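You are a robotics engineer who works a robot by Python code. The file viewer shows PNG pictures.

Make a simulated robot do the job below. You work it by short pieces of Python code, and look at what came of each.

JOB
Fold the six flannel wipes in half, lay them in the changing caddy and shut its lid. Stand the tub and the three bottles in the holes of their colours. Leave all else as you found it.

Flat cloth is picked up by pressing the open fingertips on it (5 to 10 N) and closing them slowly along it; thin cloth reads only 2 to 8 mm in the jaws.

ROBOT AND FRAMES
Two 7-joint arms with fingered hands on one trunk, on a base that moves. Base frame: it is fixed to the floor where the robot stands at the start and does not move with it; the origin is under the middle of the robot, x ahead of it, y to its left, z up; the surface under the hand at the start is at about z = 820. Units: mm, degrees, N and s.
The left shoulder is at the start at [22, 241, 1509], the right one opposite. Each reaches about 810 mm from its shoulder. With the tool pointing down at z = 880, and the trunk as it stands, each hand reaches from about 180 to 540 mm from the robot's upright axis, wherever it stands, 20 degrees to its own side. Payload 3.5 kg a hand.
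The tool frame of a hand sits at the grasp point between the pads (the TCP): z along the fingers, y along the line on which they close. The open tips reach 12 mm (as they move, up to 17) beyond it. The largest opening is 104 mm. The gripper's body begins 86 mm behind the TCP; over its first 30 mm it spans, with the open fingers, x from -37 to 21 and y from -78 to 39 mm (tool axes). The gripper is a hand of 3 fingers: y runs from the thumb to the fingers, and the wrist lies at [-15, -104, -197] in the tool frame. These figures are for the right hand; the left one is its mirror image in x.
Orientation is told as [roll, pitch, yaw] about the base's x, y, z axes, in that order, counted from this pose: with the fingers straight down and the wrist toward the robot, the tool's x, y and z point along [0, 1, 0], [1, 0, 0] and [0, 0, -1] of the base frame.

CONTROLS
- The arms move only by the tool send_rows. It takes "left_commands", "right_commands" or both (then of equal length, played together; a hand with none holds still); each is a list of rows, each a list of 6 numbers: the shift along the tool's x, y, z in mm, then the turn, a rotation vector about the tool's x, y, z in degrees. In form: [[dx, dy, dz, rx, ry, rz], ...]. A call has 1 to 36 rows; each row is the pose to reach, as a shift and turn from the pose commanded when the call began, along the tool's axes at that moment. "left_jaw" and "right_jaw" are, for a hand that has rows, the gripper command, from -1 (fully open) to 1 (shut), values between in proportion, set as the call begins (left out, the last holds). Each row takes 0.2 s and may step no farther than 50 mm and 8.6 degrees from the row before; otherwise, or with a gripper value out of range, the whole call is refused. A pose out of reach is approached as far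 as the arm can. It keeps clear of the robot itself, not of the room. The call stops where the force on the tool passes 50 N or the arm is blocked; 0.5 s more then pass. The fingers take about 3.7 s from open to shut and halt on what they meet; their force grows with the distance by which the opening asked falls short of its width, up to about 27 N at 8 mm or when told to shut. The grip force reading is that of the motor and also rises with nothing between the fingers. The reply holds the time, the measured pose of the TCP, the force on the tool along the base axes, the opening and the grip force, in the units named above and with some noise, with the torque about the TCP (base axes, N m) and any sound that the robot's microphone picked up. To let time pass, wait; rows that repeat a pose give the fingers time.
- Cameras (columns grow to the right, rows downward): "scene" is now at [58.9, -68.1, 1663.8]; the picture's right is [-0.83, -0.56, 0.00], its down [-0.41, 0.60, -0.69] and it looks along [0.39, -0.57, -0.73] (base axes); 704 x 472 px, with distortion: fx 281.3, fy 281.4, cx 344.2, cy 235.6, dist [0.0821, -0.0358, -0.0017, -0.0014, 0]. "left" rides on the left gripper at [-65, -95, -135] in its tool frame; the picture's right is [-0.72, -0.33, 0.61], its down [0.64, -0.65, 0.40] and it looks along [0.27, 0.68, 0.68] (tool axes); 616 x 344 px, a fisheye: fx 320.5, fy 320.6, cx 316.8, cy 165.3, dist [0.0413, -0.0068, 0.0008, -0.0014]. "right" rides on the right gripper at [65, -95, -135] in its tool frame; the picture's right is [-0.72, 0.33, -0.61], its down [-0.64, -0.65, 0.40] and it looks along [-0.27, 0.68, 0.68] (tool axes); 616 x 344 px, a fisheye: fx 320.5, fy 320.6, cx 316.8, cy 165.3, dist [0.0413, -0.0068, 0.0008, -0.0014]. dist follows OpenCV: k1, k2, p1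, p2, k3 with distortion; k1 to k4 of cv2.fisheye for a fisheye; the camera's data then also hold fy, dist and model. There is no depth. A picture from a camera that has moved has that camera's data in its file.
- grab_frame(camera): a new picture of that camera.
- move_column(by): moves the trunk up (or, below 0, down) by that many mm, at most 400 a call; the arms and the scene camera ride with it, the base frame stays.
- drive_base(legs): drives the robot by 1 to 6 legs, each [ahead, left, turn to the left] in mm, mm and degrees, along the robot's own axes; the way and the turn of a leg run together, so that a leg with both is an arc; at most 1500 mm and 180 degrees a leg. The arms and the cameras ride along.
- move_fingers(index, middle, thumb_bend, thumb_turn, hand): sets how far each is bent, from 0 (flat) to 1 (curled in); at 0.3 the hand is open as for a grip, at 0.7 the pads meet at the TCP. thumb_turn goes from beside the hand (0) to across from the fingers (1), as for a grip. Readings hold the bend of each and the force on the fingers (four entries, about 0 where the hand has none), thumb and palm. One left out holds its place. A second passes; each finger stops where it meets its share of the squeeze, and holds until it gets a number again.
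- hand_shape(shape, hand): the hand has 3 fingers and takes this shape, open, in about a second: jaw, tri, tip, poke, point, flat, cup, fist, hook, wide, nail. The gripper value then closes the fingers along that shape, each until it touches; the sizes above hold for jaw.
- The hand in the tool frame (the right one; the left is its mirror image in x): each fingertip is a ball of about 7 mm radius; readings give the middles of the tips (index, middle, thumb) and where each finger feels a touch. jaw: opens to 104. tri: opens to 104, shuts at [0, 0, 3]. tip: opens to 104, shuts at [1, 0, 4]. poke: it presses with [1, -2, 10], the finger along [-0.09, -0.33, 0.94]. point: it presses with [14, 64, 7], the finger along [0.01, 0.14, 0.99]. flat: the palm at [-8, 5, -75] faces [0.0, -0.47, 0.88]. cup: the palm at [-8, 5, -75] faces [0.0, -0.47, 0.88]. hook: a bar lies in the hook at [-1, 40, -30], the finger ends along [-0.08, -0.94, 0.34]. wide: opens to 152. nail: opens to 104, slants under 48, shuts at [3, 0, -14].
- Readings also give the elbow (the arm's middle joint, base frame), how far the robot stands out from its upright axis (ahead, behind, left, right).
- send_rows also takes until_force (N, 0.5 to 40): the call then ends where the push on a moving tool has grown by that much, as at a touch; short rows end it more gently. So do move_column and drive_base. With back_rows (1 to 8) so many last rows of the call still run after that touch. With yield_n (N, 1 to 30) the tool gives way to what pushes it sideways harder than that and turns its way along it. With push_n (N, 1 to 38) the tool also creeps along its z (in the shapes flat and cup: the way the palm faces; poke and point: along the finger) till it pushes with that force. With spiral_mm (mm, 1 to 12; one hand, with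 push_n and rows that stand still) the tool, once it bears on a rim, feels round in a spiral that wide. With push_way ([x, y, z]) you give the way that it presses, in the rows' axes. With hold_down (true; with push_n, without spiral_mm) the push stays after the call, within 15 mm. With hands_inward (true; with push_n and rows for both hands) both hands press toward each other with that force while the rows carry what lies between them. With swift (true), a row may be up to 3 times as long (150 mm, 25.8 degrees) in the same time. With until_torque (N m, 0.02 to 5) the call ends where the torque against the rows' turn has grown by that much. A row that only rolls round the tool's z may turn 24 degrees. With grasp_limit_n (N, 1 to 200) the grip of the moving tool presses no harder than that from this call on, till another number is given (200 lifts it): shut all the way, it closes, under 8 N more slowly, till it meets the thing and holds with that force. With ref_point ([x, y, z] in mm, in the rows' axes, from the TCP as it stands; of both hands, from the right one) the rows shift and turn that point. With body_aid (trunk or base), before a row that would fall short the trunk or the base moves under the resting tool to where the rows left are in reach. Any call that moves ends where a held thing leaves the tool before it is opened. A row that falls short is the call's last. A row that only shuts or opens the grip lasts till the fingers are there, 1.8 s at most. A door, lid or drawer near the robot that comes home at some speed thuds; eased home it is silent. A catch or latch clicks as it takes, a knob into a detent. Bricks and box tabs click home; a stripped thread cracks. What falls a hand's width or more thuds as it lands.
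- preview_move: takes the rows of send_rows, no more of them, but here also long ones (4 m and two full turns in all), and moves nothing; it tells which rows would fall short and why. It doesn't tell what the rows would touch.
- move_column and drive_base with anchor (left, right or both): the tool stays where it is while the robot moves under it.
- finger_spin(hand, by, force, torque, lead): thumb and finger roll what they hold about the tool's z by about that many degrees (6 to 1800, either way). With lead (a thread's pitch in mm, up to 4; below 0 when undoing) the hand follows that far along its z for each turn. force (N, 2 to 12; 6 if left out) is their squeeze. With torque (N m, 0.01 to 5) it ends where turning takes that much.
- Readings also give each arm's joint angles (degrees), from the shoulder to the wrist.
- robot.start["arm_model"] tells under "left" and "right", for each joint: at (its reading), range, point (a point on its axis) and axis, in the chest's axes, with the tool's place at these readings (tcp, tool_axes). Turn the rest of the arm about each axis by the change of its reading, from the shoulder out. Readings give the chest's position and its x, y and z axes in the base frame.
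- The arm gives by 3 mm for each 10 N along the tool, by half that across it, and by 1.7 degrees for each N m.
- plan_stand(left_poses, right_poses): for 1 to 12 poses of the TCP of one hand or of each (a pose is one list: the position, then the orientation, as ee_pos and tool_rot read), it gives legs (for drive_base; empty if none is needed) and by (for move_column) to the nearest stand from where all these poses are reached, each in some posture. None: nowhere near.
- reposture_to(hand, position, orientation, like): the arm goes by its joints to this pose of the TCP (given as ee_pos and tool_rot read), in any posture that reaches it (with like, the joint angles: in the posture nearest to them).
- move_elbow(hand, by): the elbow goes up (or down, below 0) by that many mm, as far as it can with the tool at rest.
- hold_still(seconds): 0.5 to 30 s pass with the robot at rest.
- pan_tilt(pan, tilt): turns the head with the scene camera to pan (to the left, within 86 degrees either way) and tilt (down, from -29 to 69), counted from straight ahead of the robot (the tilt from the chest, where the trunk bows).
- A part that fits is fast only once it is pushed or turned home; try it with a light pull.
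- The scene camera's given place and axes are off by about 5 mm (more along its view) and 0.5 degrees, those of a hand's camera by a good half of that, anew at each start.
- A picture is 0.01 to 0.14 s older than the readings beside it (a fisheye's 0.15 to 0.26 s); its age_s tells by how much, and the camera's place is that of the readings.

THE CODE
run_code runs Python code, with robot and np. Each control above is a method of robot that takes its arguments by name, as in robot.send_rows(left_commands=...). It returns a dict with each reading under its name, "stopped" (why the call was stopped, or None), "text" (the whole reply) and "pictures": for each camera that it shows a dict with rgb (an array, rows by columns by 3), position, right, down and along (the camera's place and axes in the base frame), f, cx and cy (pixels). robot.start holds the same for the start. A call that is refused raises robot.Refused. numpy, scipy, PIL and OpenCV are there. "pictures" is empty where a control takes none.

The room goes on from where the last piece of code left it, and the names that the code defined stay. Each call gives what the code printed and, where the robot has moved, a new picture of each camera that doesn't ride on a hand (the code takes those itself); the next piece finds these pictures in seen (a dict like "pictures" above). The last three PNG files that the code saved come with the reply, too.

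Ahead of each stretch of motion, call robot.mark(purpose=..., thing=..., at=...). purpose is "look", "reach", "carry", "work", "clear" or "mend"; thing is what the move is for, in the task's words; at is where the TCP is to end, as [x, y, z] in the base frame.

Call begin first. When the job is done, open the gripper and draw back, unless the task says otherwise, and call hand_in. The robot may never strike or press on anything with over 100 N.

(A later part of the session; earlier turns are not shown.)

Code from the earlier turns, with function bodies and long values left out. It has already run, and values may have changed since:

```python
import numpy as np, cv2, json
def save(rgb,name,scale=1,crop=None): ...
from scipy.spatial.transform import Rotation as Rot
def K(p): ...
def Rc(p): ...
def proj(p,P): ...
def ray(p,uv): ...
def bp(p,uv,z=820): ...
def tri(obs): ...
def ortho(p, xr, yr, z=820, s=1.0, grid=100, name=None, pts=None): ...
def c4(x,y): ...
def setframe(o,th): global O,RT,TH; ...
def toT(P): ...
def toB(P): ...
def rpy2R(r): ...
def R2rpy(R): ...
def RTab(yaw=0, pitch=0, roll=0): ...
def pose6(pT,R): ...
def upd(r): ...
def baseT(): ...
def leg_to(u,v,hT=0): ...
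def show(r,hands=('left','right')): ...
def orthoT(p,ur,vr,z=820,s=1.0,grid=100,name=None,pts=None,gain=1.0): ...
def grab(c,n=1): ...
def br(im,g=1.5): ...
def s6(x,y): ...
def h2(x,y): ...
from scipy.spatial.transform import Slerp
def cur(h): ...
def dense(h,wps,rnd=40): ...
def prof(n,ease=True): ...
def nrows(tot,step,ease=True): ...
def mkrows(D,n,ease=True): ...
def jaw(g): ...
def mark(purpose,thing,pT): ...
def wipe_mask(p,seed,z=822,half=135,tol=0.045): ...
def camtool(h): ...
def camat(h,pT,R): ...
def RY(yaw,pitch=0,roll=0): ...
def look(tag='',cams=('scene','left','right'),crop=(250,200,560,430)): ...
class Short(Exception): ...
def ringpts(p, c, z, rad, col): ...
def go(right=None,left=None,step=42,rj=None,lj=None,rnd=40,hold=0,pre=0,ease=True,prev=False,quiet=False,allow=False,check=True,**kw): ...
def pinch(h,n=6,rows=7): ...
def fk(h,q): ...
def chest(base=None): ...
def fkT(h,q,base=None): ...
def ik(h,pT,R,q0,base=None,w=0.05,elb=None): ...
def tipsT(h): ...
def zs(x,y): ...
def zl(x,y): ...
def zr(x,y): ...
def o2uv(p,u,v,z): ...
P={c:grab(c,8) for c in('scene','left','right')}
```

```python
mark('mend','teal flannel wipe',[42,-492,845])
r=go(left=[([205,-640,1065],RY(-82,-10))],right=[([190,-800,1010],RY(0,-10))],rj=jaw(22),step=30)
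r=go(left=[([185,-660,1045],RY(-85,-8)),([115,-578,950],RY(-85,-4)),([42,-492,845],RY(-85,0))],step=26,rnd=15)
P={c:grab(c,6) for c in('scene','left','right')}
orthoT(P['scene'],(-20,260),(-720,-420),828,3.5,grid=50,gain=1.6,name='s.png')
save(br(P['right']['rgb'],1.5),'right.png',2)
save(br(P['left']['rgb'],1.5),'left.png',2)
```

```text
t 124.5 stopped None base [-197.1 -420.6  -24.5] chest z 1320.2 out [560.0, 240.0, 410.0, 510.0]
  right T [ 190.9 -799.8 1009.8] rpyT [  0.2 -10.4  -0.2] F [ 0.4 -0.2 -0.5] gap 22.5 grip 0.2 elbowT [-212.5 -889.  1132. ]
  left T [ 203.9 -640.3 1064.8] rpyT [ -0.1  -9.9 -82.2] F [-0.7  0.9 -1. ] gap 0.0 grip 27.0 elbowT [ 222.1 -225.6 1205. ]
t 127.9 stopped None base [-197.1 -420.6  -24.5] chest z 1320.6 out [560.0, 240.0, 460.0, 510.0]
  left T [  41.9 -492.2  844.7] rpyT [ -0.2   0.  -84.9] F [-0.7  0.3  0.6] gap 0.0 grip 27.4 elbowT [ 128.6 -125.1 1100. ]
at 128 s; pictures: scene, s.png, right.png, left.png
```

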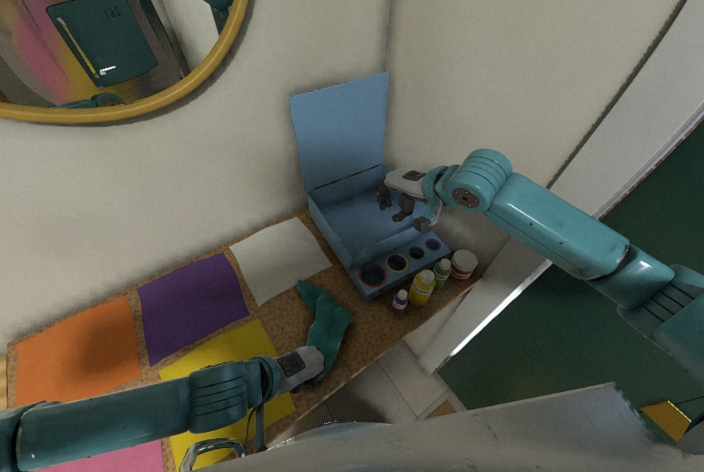

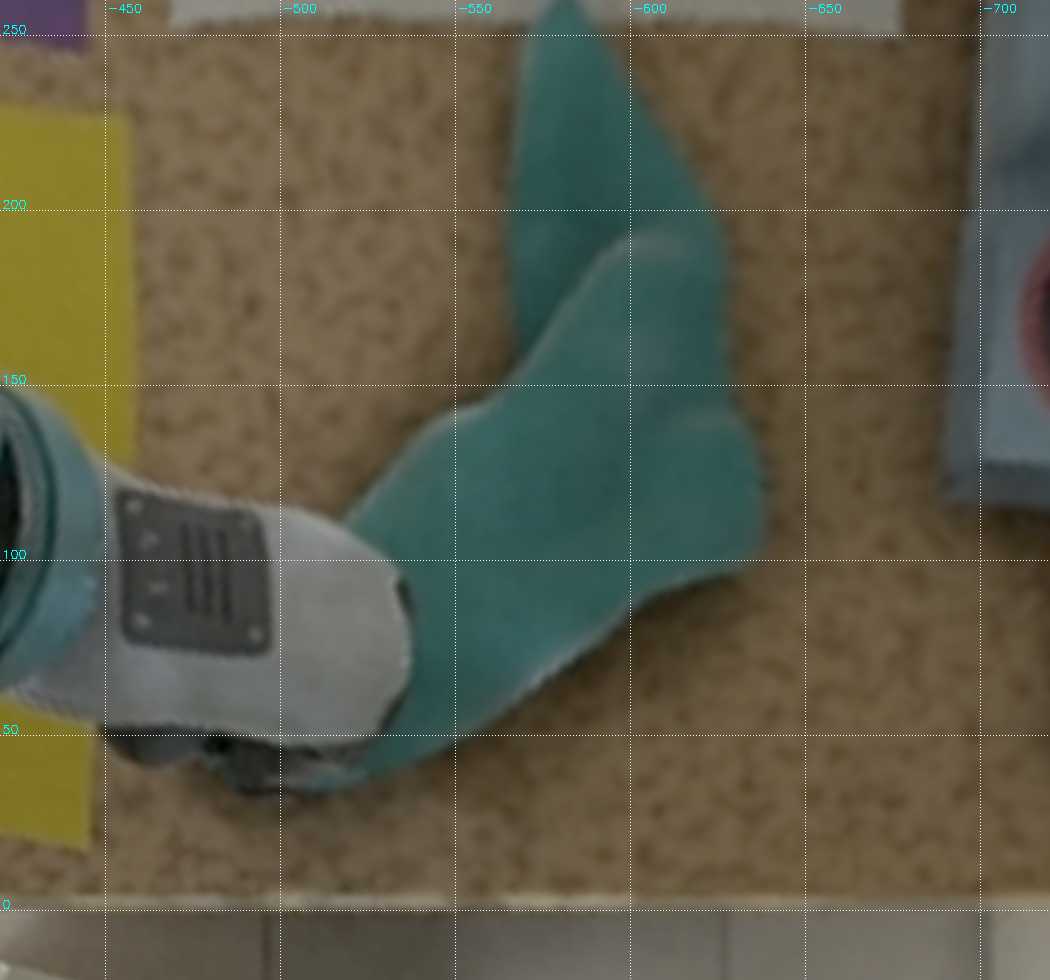

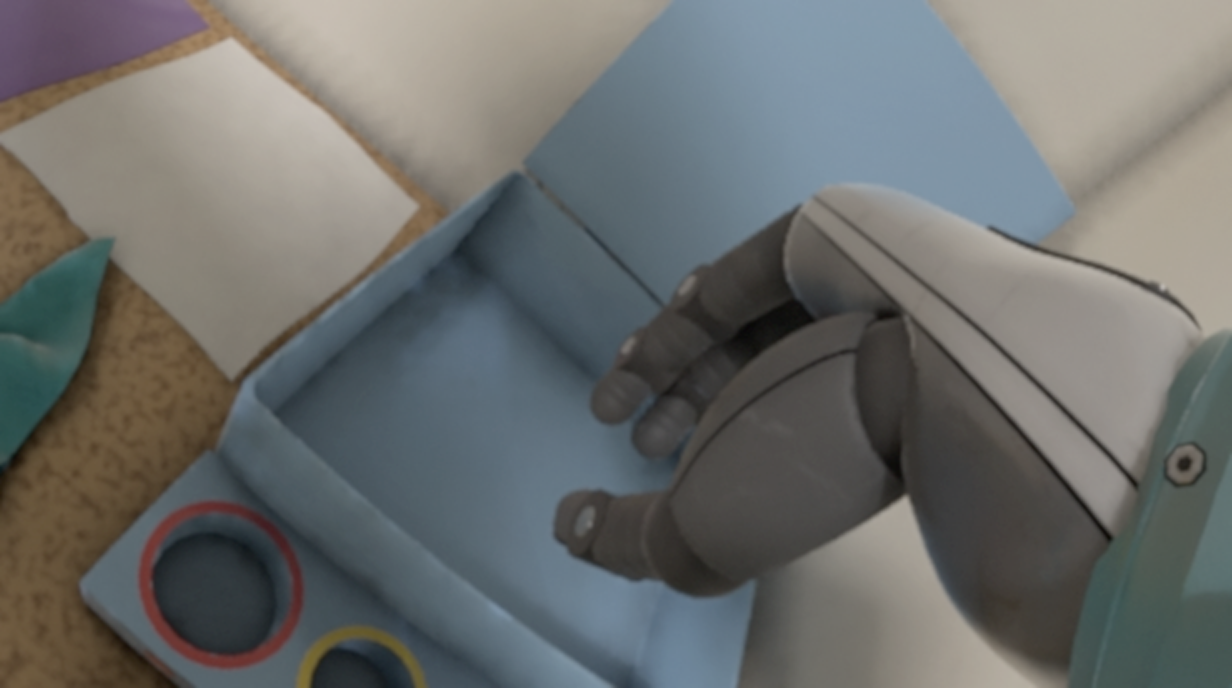

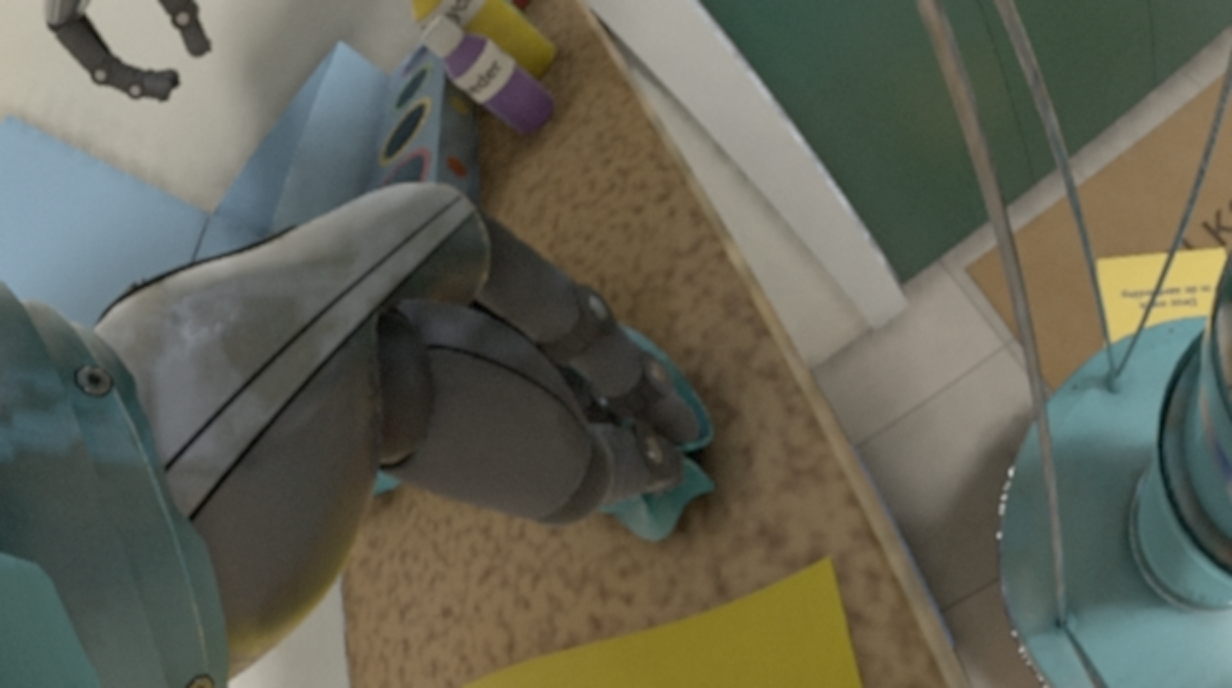

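```python
r=go(right=[([120,-720,985],RY(10,-5)),([90,-668,905],RY(15,0))],step=30)
P={c:grab(c,8) for c in('scene','right')}
save(br(P['scene']['rgb'],1.8),'s.png',9,(280,270,380,390))
save(br(P['right']['rgb'],1.6),'right.png',4,(0,40,350,344))
```

```text
t 130.5 stopped None base [-197.1 -420.6  -24.5] chest z 1320.6 out [420.0, 240.0, 460.0, 490.0]
  right T [  89.2 -668.5  904.8] rpyT [-0.1  0.  14.9] F [ 0.1 -0.3  0.5] gap 22.5 grip 0.0 elbowT [-248. -853. 1090.]
at 130 s; pictures: scene, s.png, right.png
```

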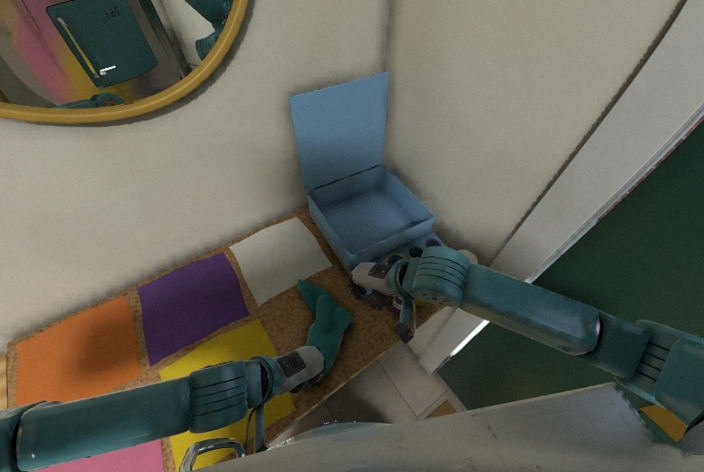

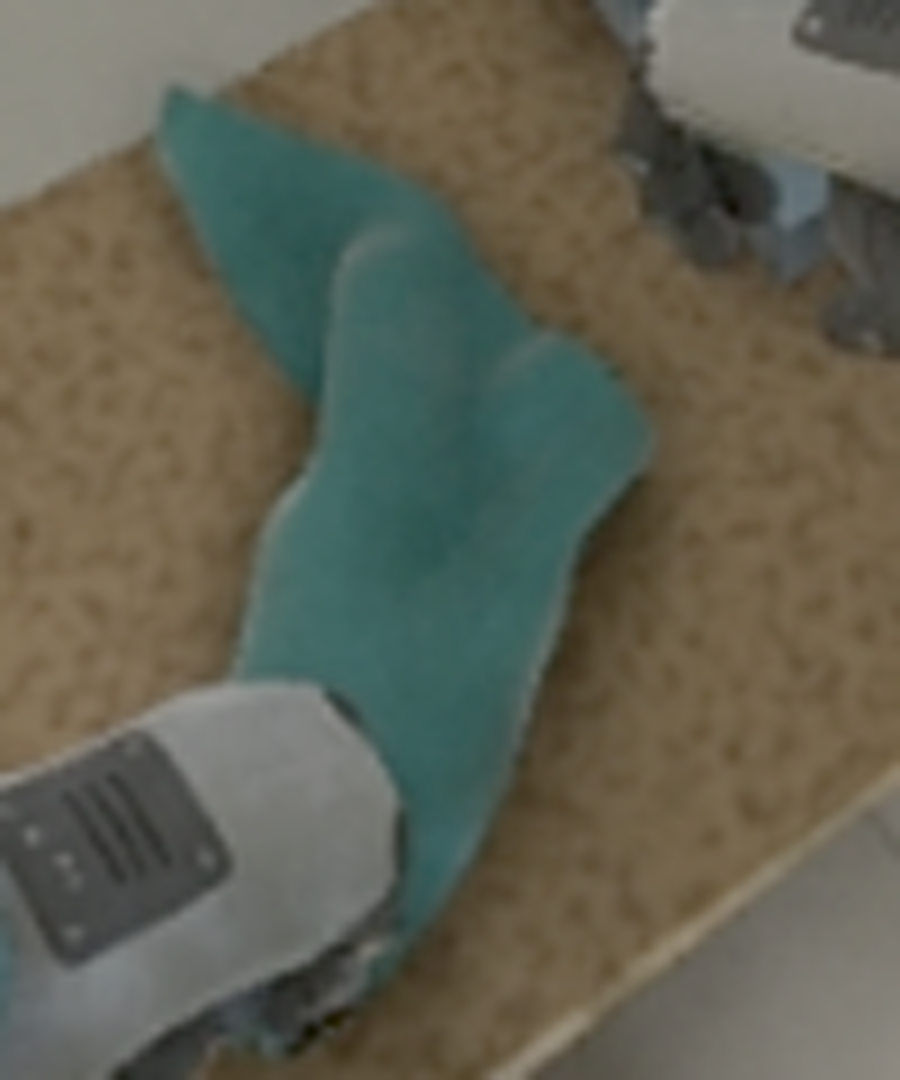

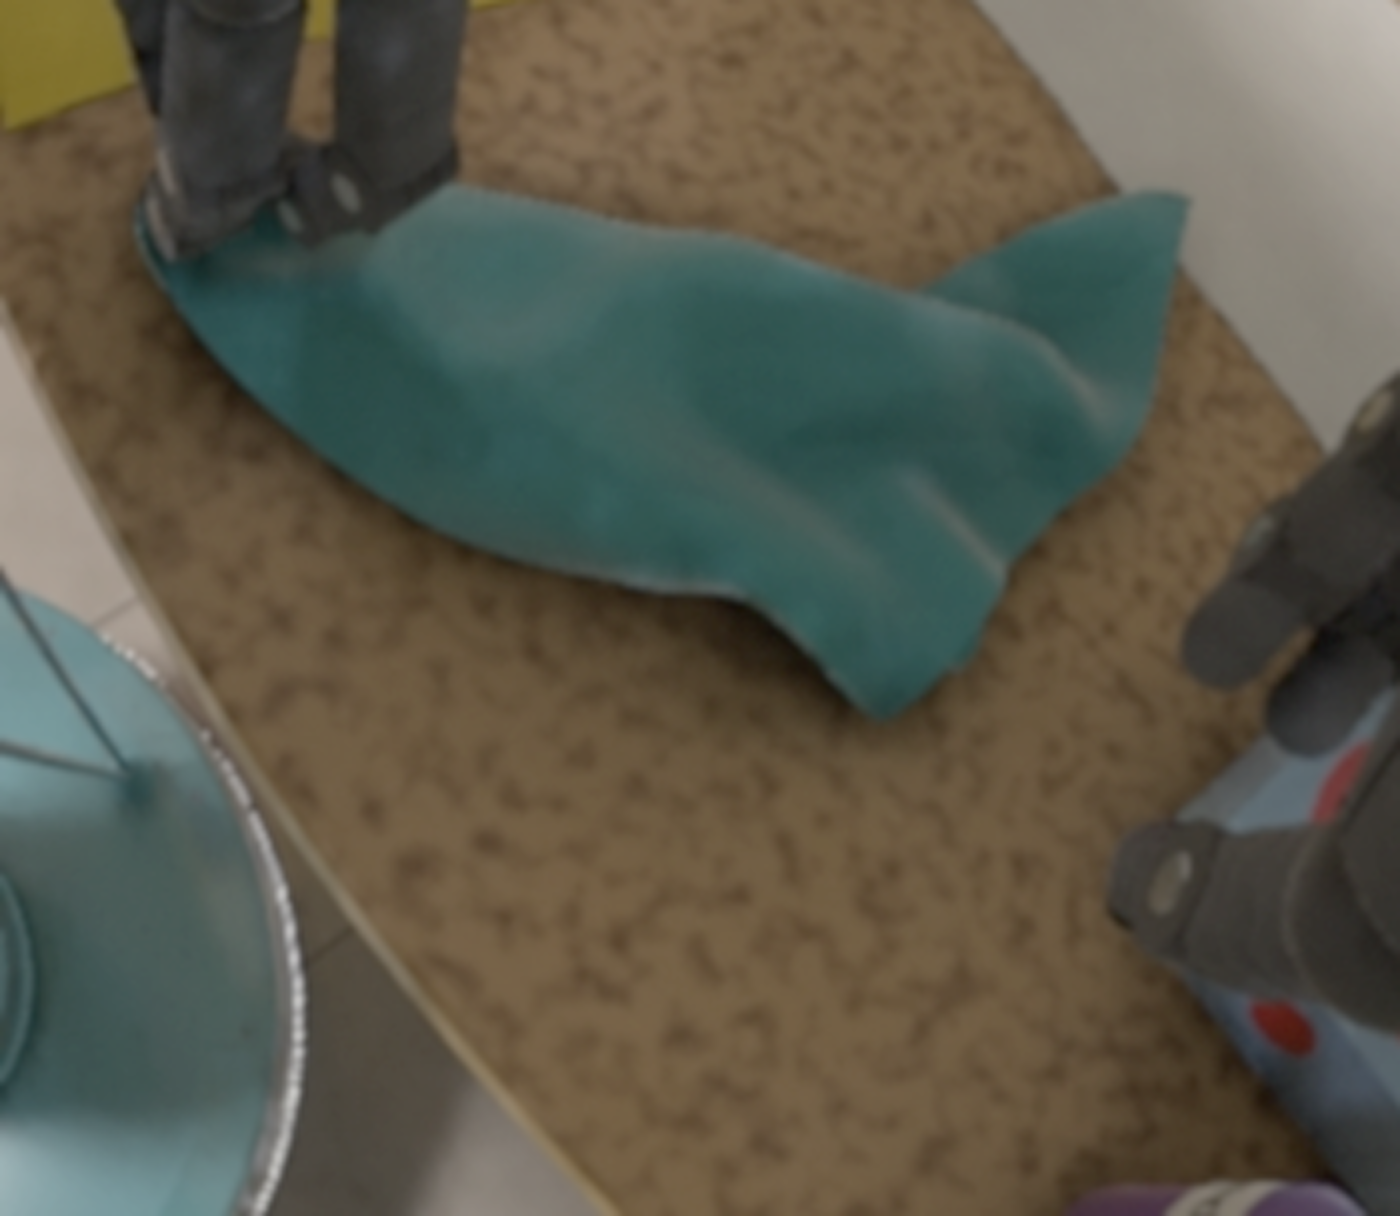

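```python
r=go(right=[([122,-615,872],RY(22,0)),([122,-615,838],RY(22,0))],rj=jaw(28),step=26,rnd=15)
pinch('right',7,7)
def both(wps,**k):
    # wps: list of (pl,Rl,pr,Rr); both hands pass their way points at the same time
    pl,Rl=cur('left');pr,Rr=cur('right');A=[(pl,Rl,pr,Rr)]+[(np.array(a,float),b,np.array(c,float),d) for a,b,c,d in wps]
    L=[max(np.linalg.norm(A[i+1][0]-A[i][0]),np.linalg.norm(A[i+1][2]-A[i][2]),*(5.5*np.degrees(Rot.from_matrix(A[i][j].T@A[i+1][j]).magnitude()) for j in(1,3)),1e-3) for i in range(len(A)-1)]
    s=np.r_[0,np.cumsum(L)];n=max(int(s[-1]),20);ss=np.linspace(0,s[-1],n);rnd=k.pop('rnd',25);Ds={}
    for h,j in(('left',0),('right',2)):
        Pp=np.array([a[j] for a in A]);Q=np.stack([np.interp(ss,s,Pp[:,c]) for c in range(3)],1);RQ=Slerp(s,Rot.from_matrix(np.array([a[j+1] for a in A])))(ss)
        w=min(int(min(rnd,L[0],L[-1])/(s[-1]/n)),n-2) if len(A)>2 else 0
        if w>1:
            E=np.r_[2*Q[0]-Q[w:0:-1],Q,2*Q[-1]-Q[-2:-w-2:-1]];kk=np.hanning(2*w+3)[1:-1];kk/=kk.sum();Q=np.stack([np.convolve(E[:,c],kk,'valid') for c in range(3)],1)
        Ds[h]=(ss,Q,RQ,A[0][j],A[0][j+1])
    return run(Ds,**k)
def run(Ds,step=42,rj=None,lj=None,hold=0,pre=0,ease=True,prev=False,quiet=False,allow=False,**kw):
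    n=max(nrows(D[0][-1],step,ease) for D in Ds.values())
    a={h+'_commands':[[0.]*6]*pre+mkrows(D,n,ease) for h,D in Ds.items()}
    for k in a: a[k]+=[a[k][-1]]*hold
    r=robot.preview_move(**a); ok='every row is in reach' in r['text']
    if prev: print(n,'rows:',r['text'].split('\n')[0] if ok else r['text']); return ok
    if not ok: print(r['text']); raise Short('preview short; nothing moved')
    if rj is not None: a['right_jaw']=float(rj)
    if lj is not None: a['left_jaw']=float(lj)
    r=robot.send_rows(**a,**kw)
    upd(r) if quiet else show(r,list(Ds))
    if (('out of reach' in r['text']) or (r['stopped'] and 'until_force' not in kw)) and not allow:
        print(r['text'][:500]); raise Short('move ended short')
    return r
r=both([([62,-500,880],RY(-80,0),[110,-622,880],RY(20,0)),([130,-503,960],RY(-70,-8),[140,-638,960],RY(12,-8))],step=26)
P=look(crop=(150,160,460,430))
```

```text
t 132.0 stopped None base [-197.1 -420.6  -24.5] chest z 1320.6 out [420.0, 240.0, 460.0, 430.0]
  right T [ 121.6 -613.9  838.2] rpyT [ 0.2  0.  22.3] F [ 0.  -0.1  0.5] gap 27.3 grip 0.2 elbowT [-209.6 -808.4 1063. ]
pressed at 833.9 7.7
t 136.1 stopped None base [-197.1 -420.6  -24.5] chest z 1320.6 out [410.0, 240.0, 460.0, 430.0]
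  right T [ 122.3 -614.8  834.2] rpyT [ 0.1  0.  22.3] F [-0.6 -1.3  7.7] gap 0.0 grip 27.0 elbowT [-208.9 -807.2 1062. ]
  > left_mean force: [-0.59, 0.29, 0.54]
  > right_mean force: [-0.82, -0.73, 7.15]
  tips [[6.2, -3.1, 2.1], [-9.5, -1.6, 1.9], [1.4, -15.7, 2.9]]
t 138.2 stopped None base [-197.1 -420.6  -24.5] chest z 1320.1 out [430.0, 240.0, 500.0, 450.0]
  left T [ 130.6 -503.   960.3] rpyT [  0.1  -7.9 -70. ] F [-1.  -0.4 -0.2] gap 0.0 grip 26.6 elbowT [ 156.8 -101.6 1140. ]
  right T [ 139.7 -638.4  957.5] rpyT [-0.1 -7.7 12.1] F [-0.1 -0.  -0.5] gap 0.0 grip 27.7 elbowT [-213.1 -827.4 1074. ]
at 139 s; pictures: scene, s.png, left.png, right.png
```

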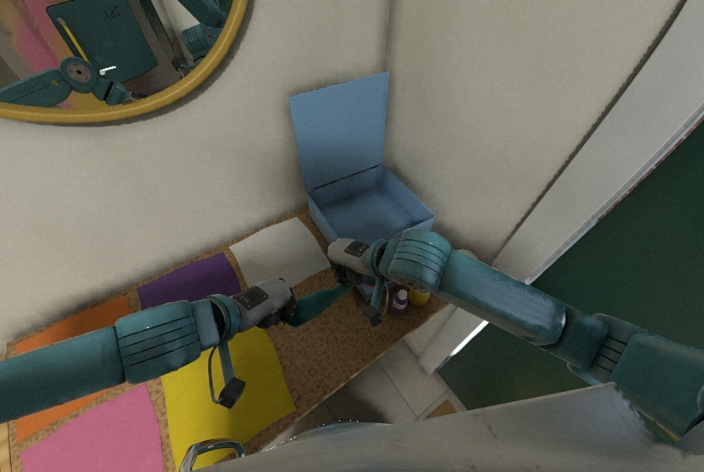

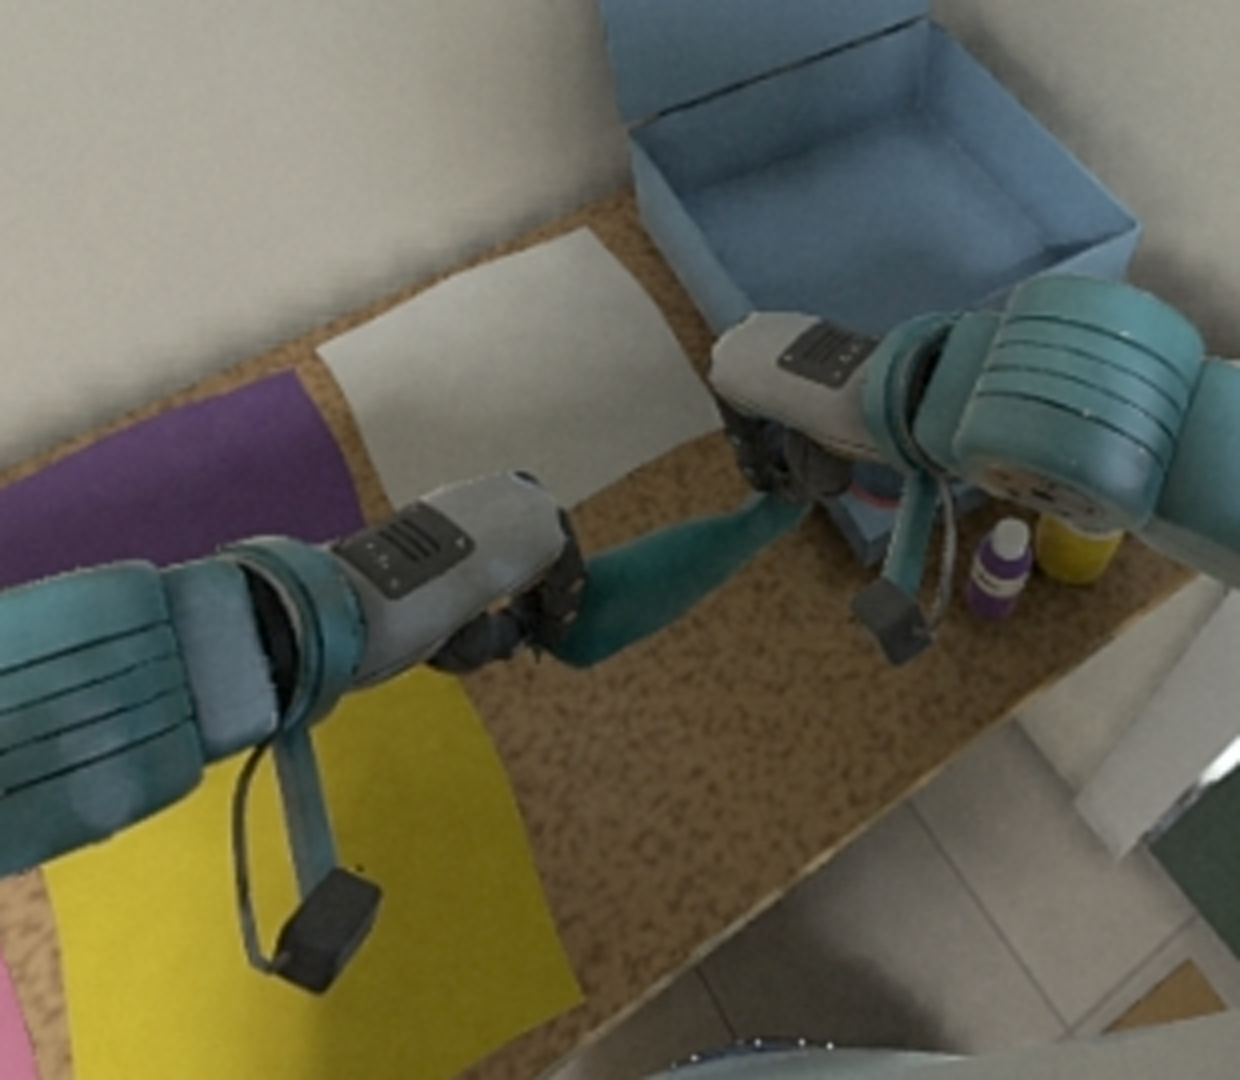

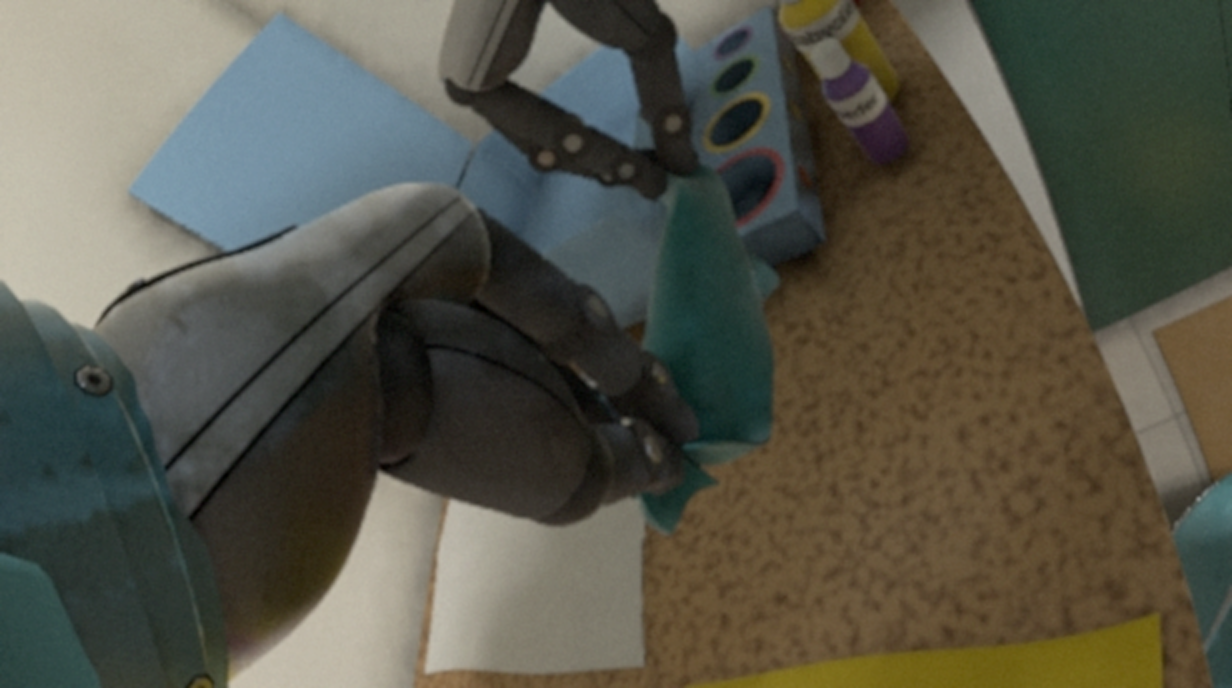

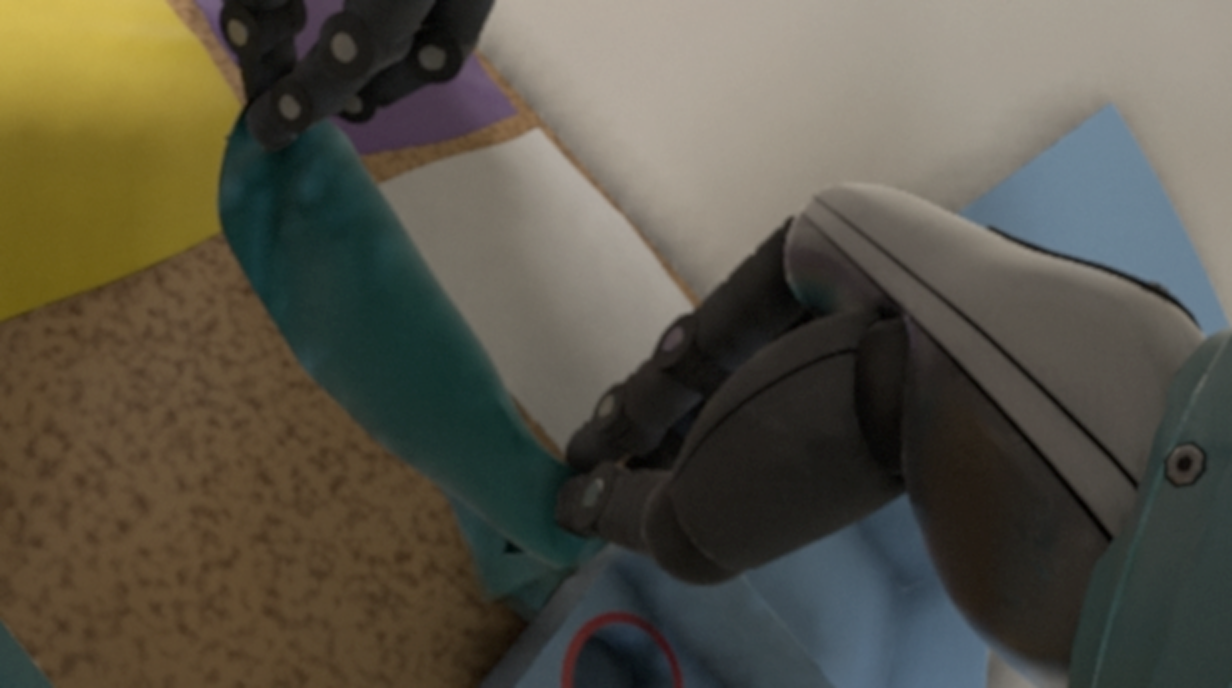

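```python
r=both([([170,-497,1030],RY(-60,-12),[170,-633,1030],RY(8,-12)),([215,-497,1085],RY(-55,-18),[215,-635,1085],RY(5,-18))],step=26)
P={c:grab(c,6) for c in('scene','left','right')}
save(br(P['scene']['rgb'],1.7),'s.png',7,(210,160,380,330))
save(br(P['right']['rgb'],1.6),'right.png',2)
save(br(P['left']['rgb'],1.6),'left.png',2)
```

```text
t 141.5 stopped None base [-197.1 -420.6  -24.5] chest z 1319.9 out [500.0, 240.0, 530.0, 400.0]
  left T [ 214.4 -497.2 1085.2] rpyT [  0.  -18.2 -54.8] F [-1.6 -0.6 -1.7] gap 0.0 grip 27.0 elbowT [ 179.2  -86.1 1184. ]
  right T [ 214.  -634.5 1085.1] rpyT [  0.1 -18.3   5. ] F [-0.2  0.3 -1. ] gap 0.0 grip 27.0 elbowT [-132.4 -807.2 1089. ]
at 142 s; pictures: scene, s.png, right.png, left.png
```

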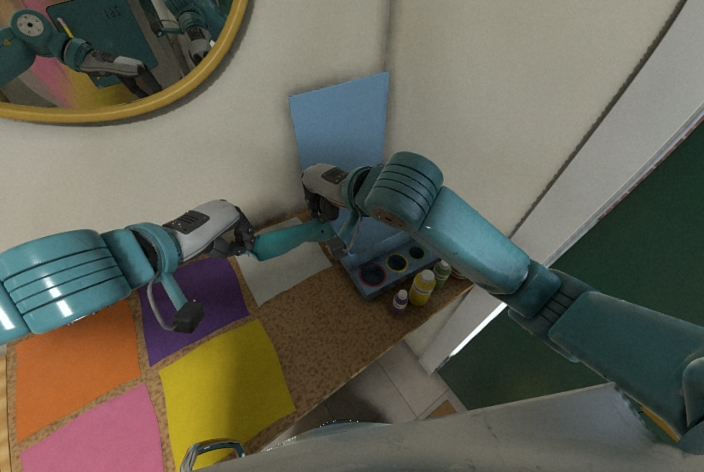

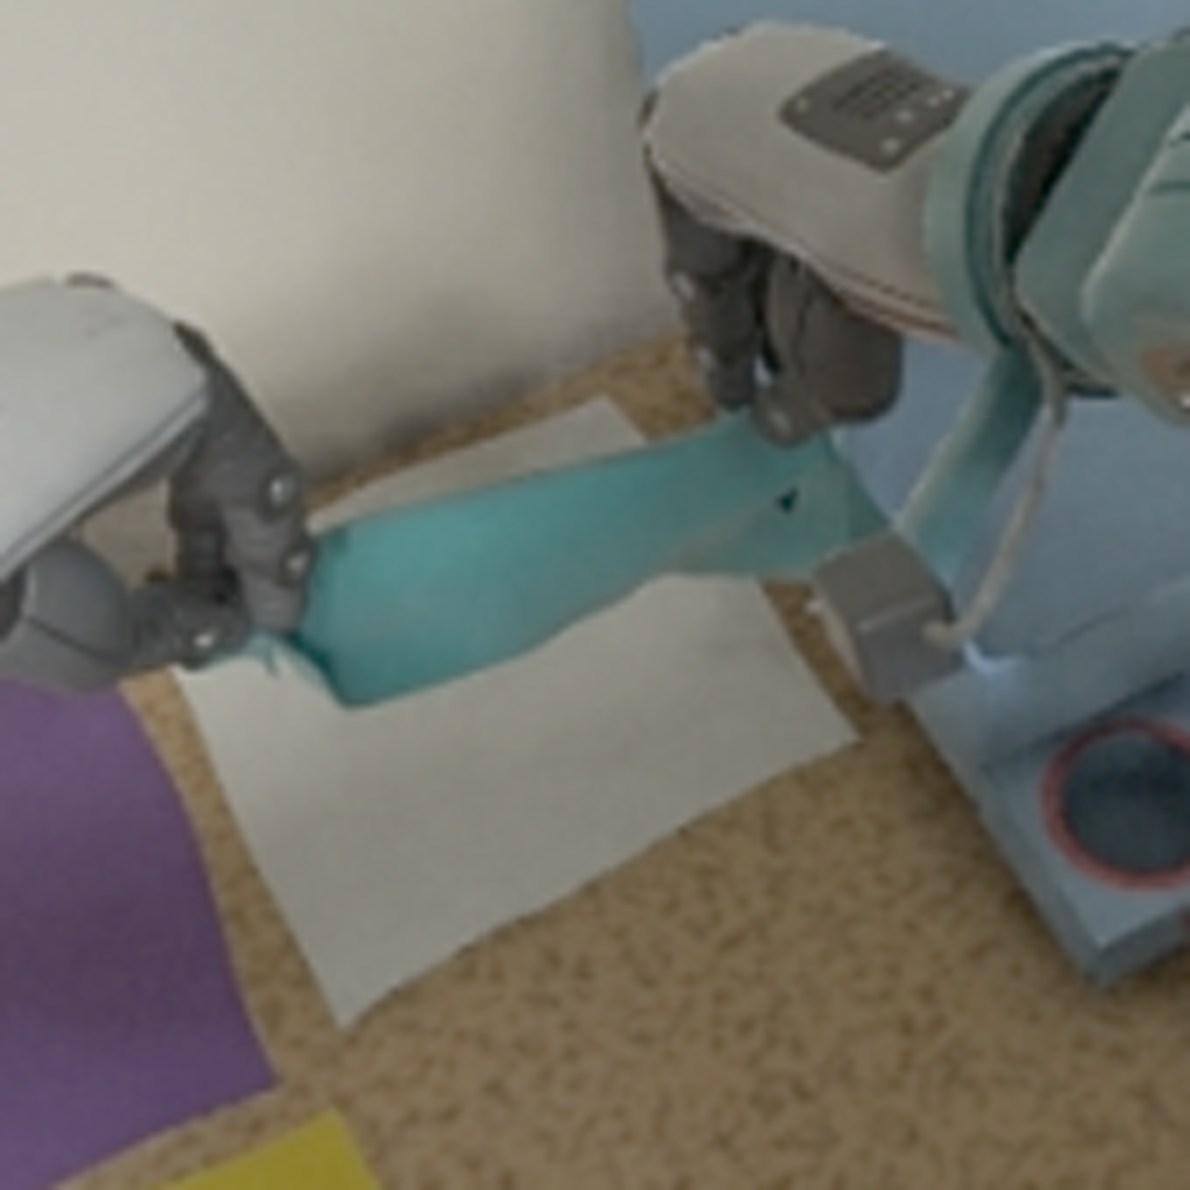

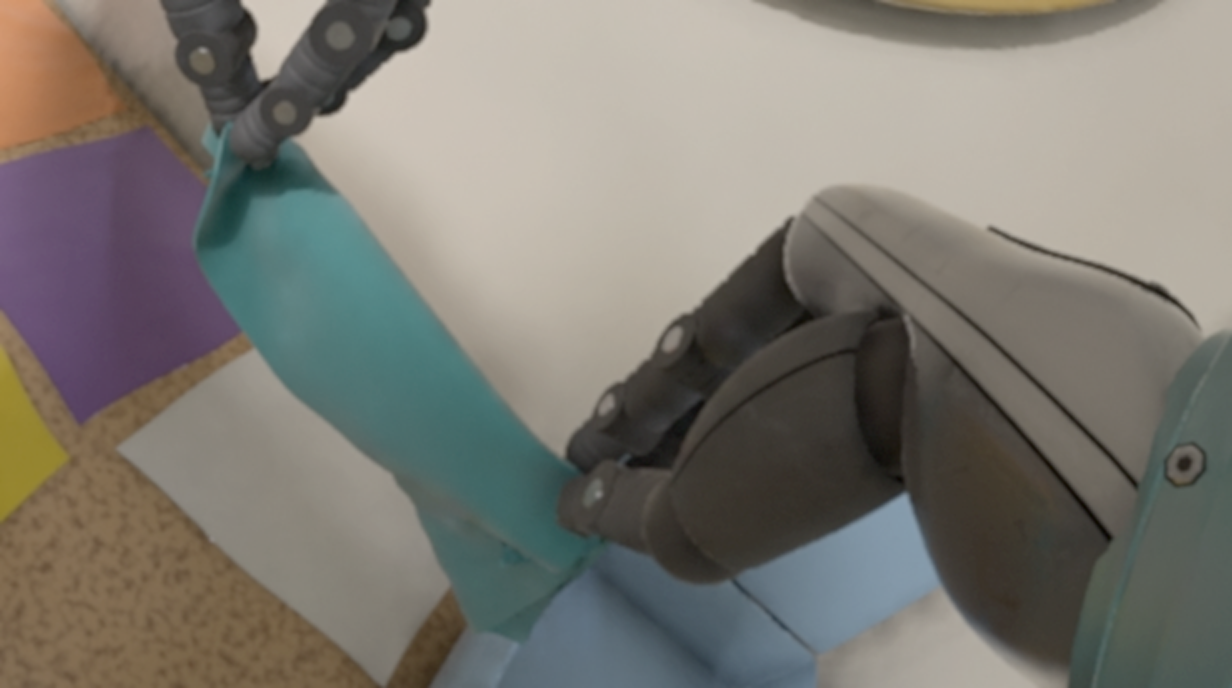

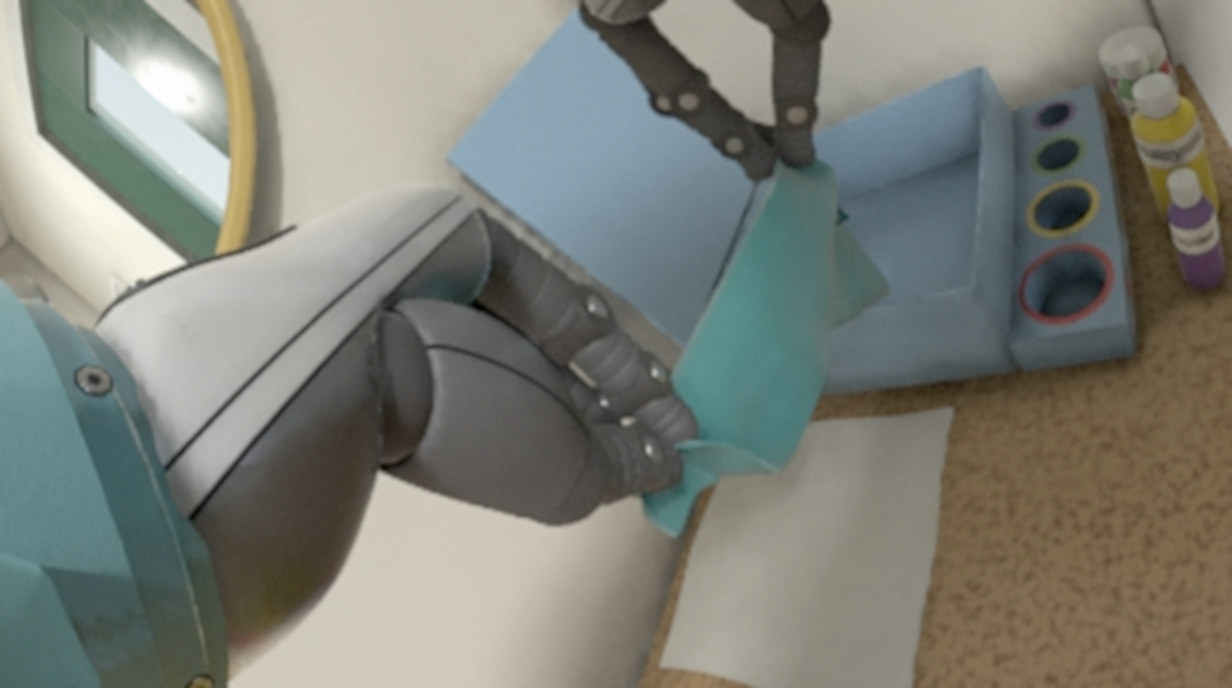

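```python
P={c:grab(c,16) for c in('scene','left','right')}
def enh(im,g=1.5,k=1.0):
    f=br(im,g).astype(float);b=cv2.GaussianBlur(f,(0,0),2.0);return np.clip(f+k*(f-b),0,255).astype(np.uint8)
save(enh(P['right']['rgb'],1.4,1.5),'right.png',8,(170,200,330,344))
save(enh(P['left']['rgb'],1.2,1.5),'left.png',5,(305,60,470,285))
save(enh(P['scene']['rgb'],1.4,1.2),'s.png',11,(235,195,350,275))
```

```text
at 142 s; pictures: right.png, left.png, s.png
```

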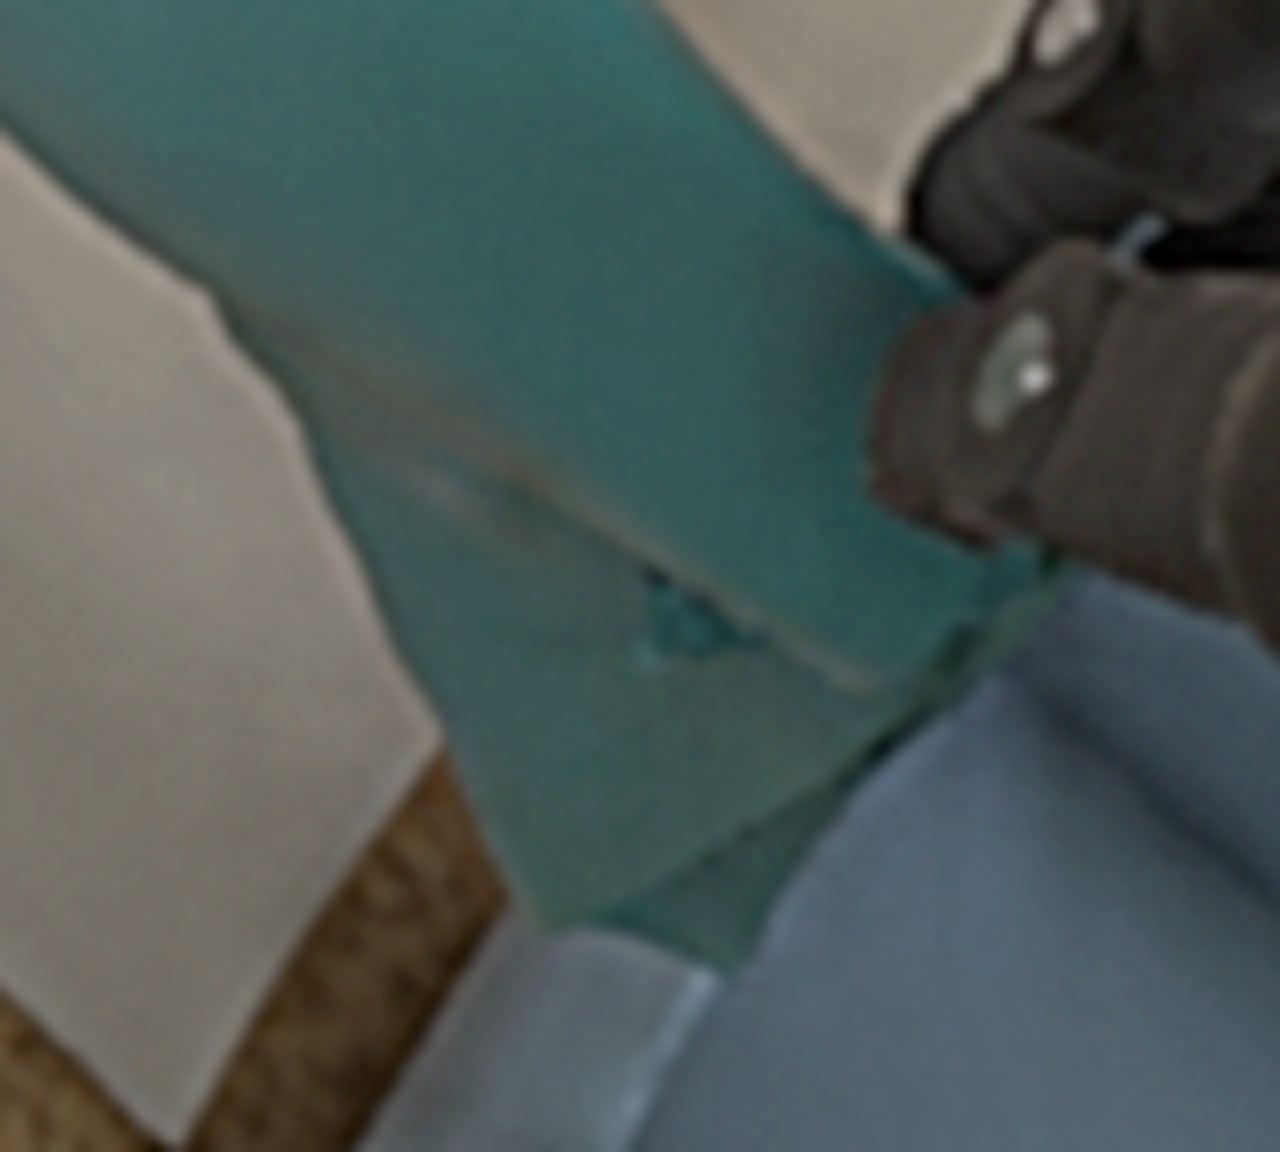

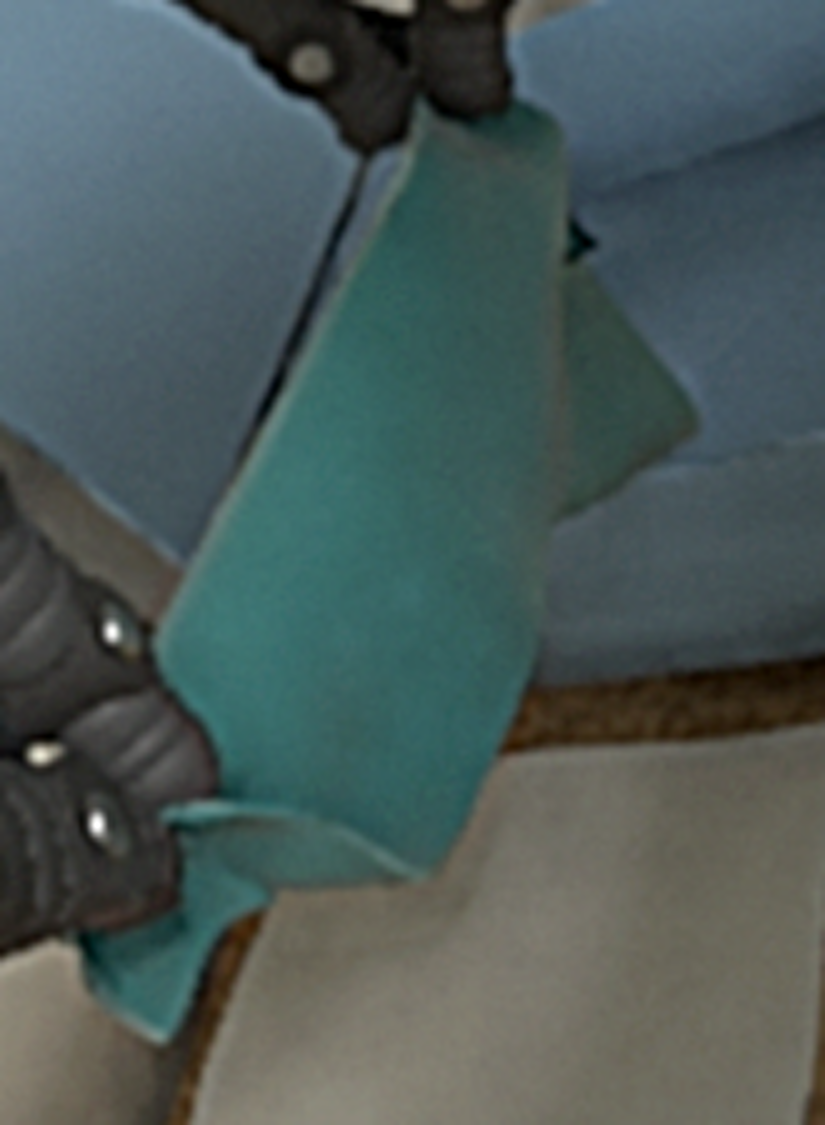

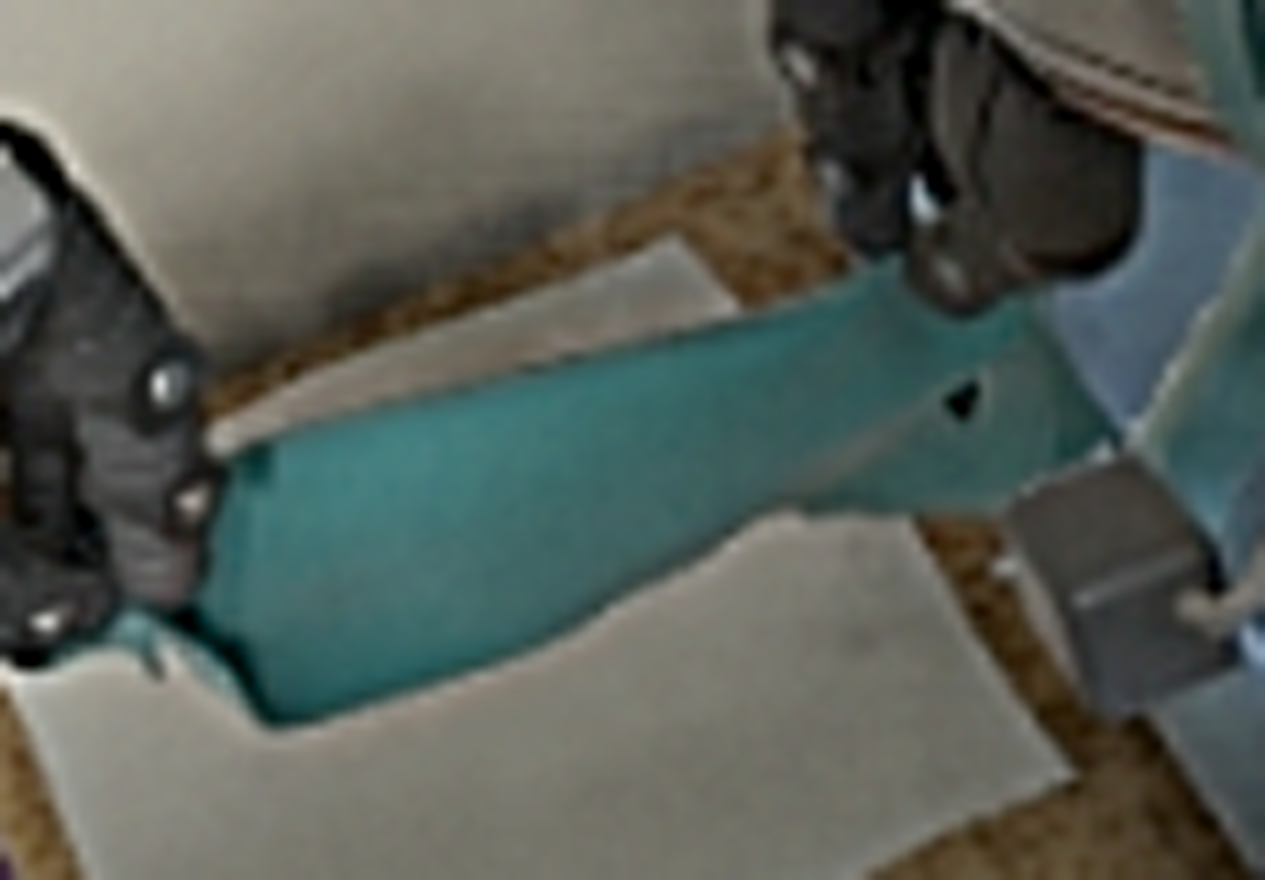

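```python
r=go(right=[([200,-665,1060],RY(5,-18))],left=[([200,-520,1100],RY(-55,-18))],rj=jaw(30),pre=3,step=14,hold=3)
P={c:grab(c,10) for c in('scene','left','right')}
save(enh(P['scene']['rgb'],1.5,0.8),'s.png',7,(200,190,370,350))
save(enh(P['right']['rgb'],1.5,0.8),'right.png',2)
save(enh(P['left']['rgb'],1.4,0.8),'left.png',2)
```

```text
t 144.9 stopped None base [-197.1 -420.6  -24.5] chest z 1320.0 out [510.0, 240.0, 500.0, 440.0]
  right T [ 200.2 -665.3 1060.4] rpyT [  0.  -17.7   5. ] F [-0.  -0.3 -0.4] gap 30.0 grip 0.0 elbowT [-166.  -830.3 1089. ]
  left T [ 200.2 -520.2 1099.4] rpyT [ -0.  -18.2 -55.4] F [-1.1  0.7 -0.7] gap 0.0 grip 26.7 elbowT [ 190.7 -119.2 1176. ]
  > left_mean force: [-0.81, 0.86, -0.75]
  > right_mean force: [0.1, -0.19, -0.44]
at 147 s; pictures: scene, s.png, right.png, left.png
```

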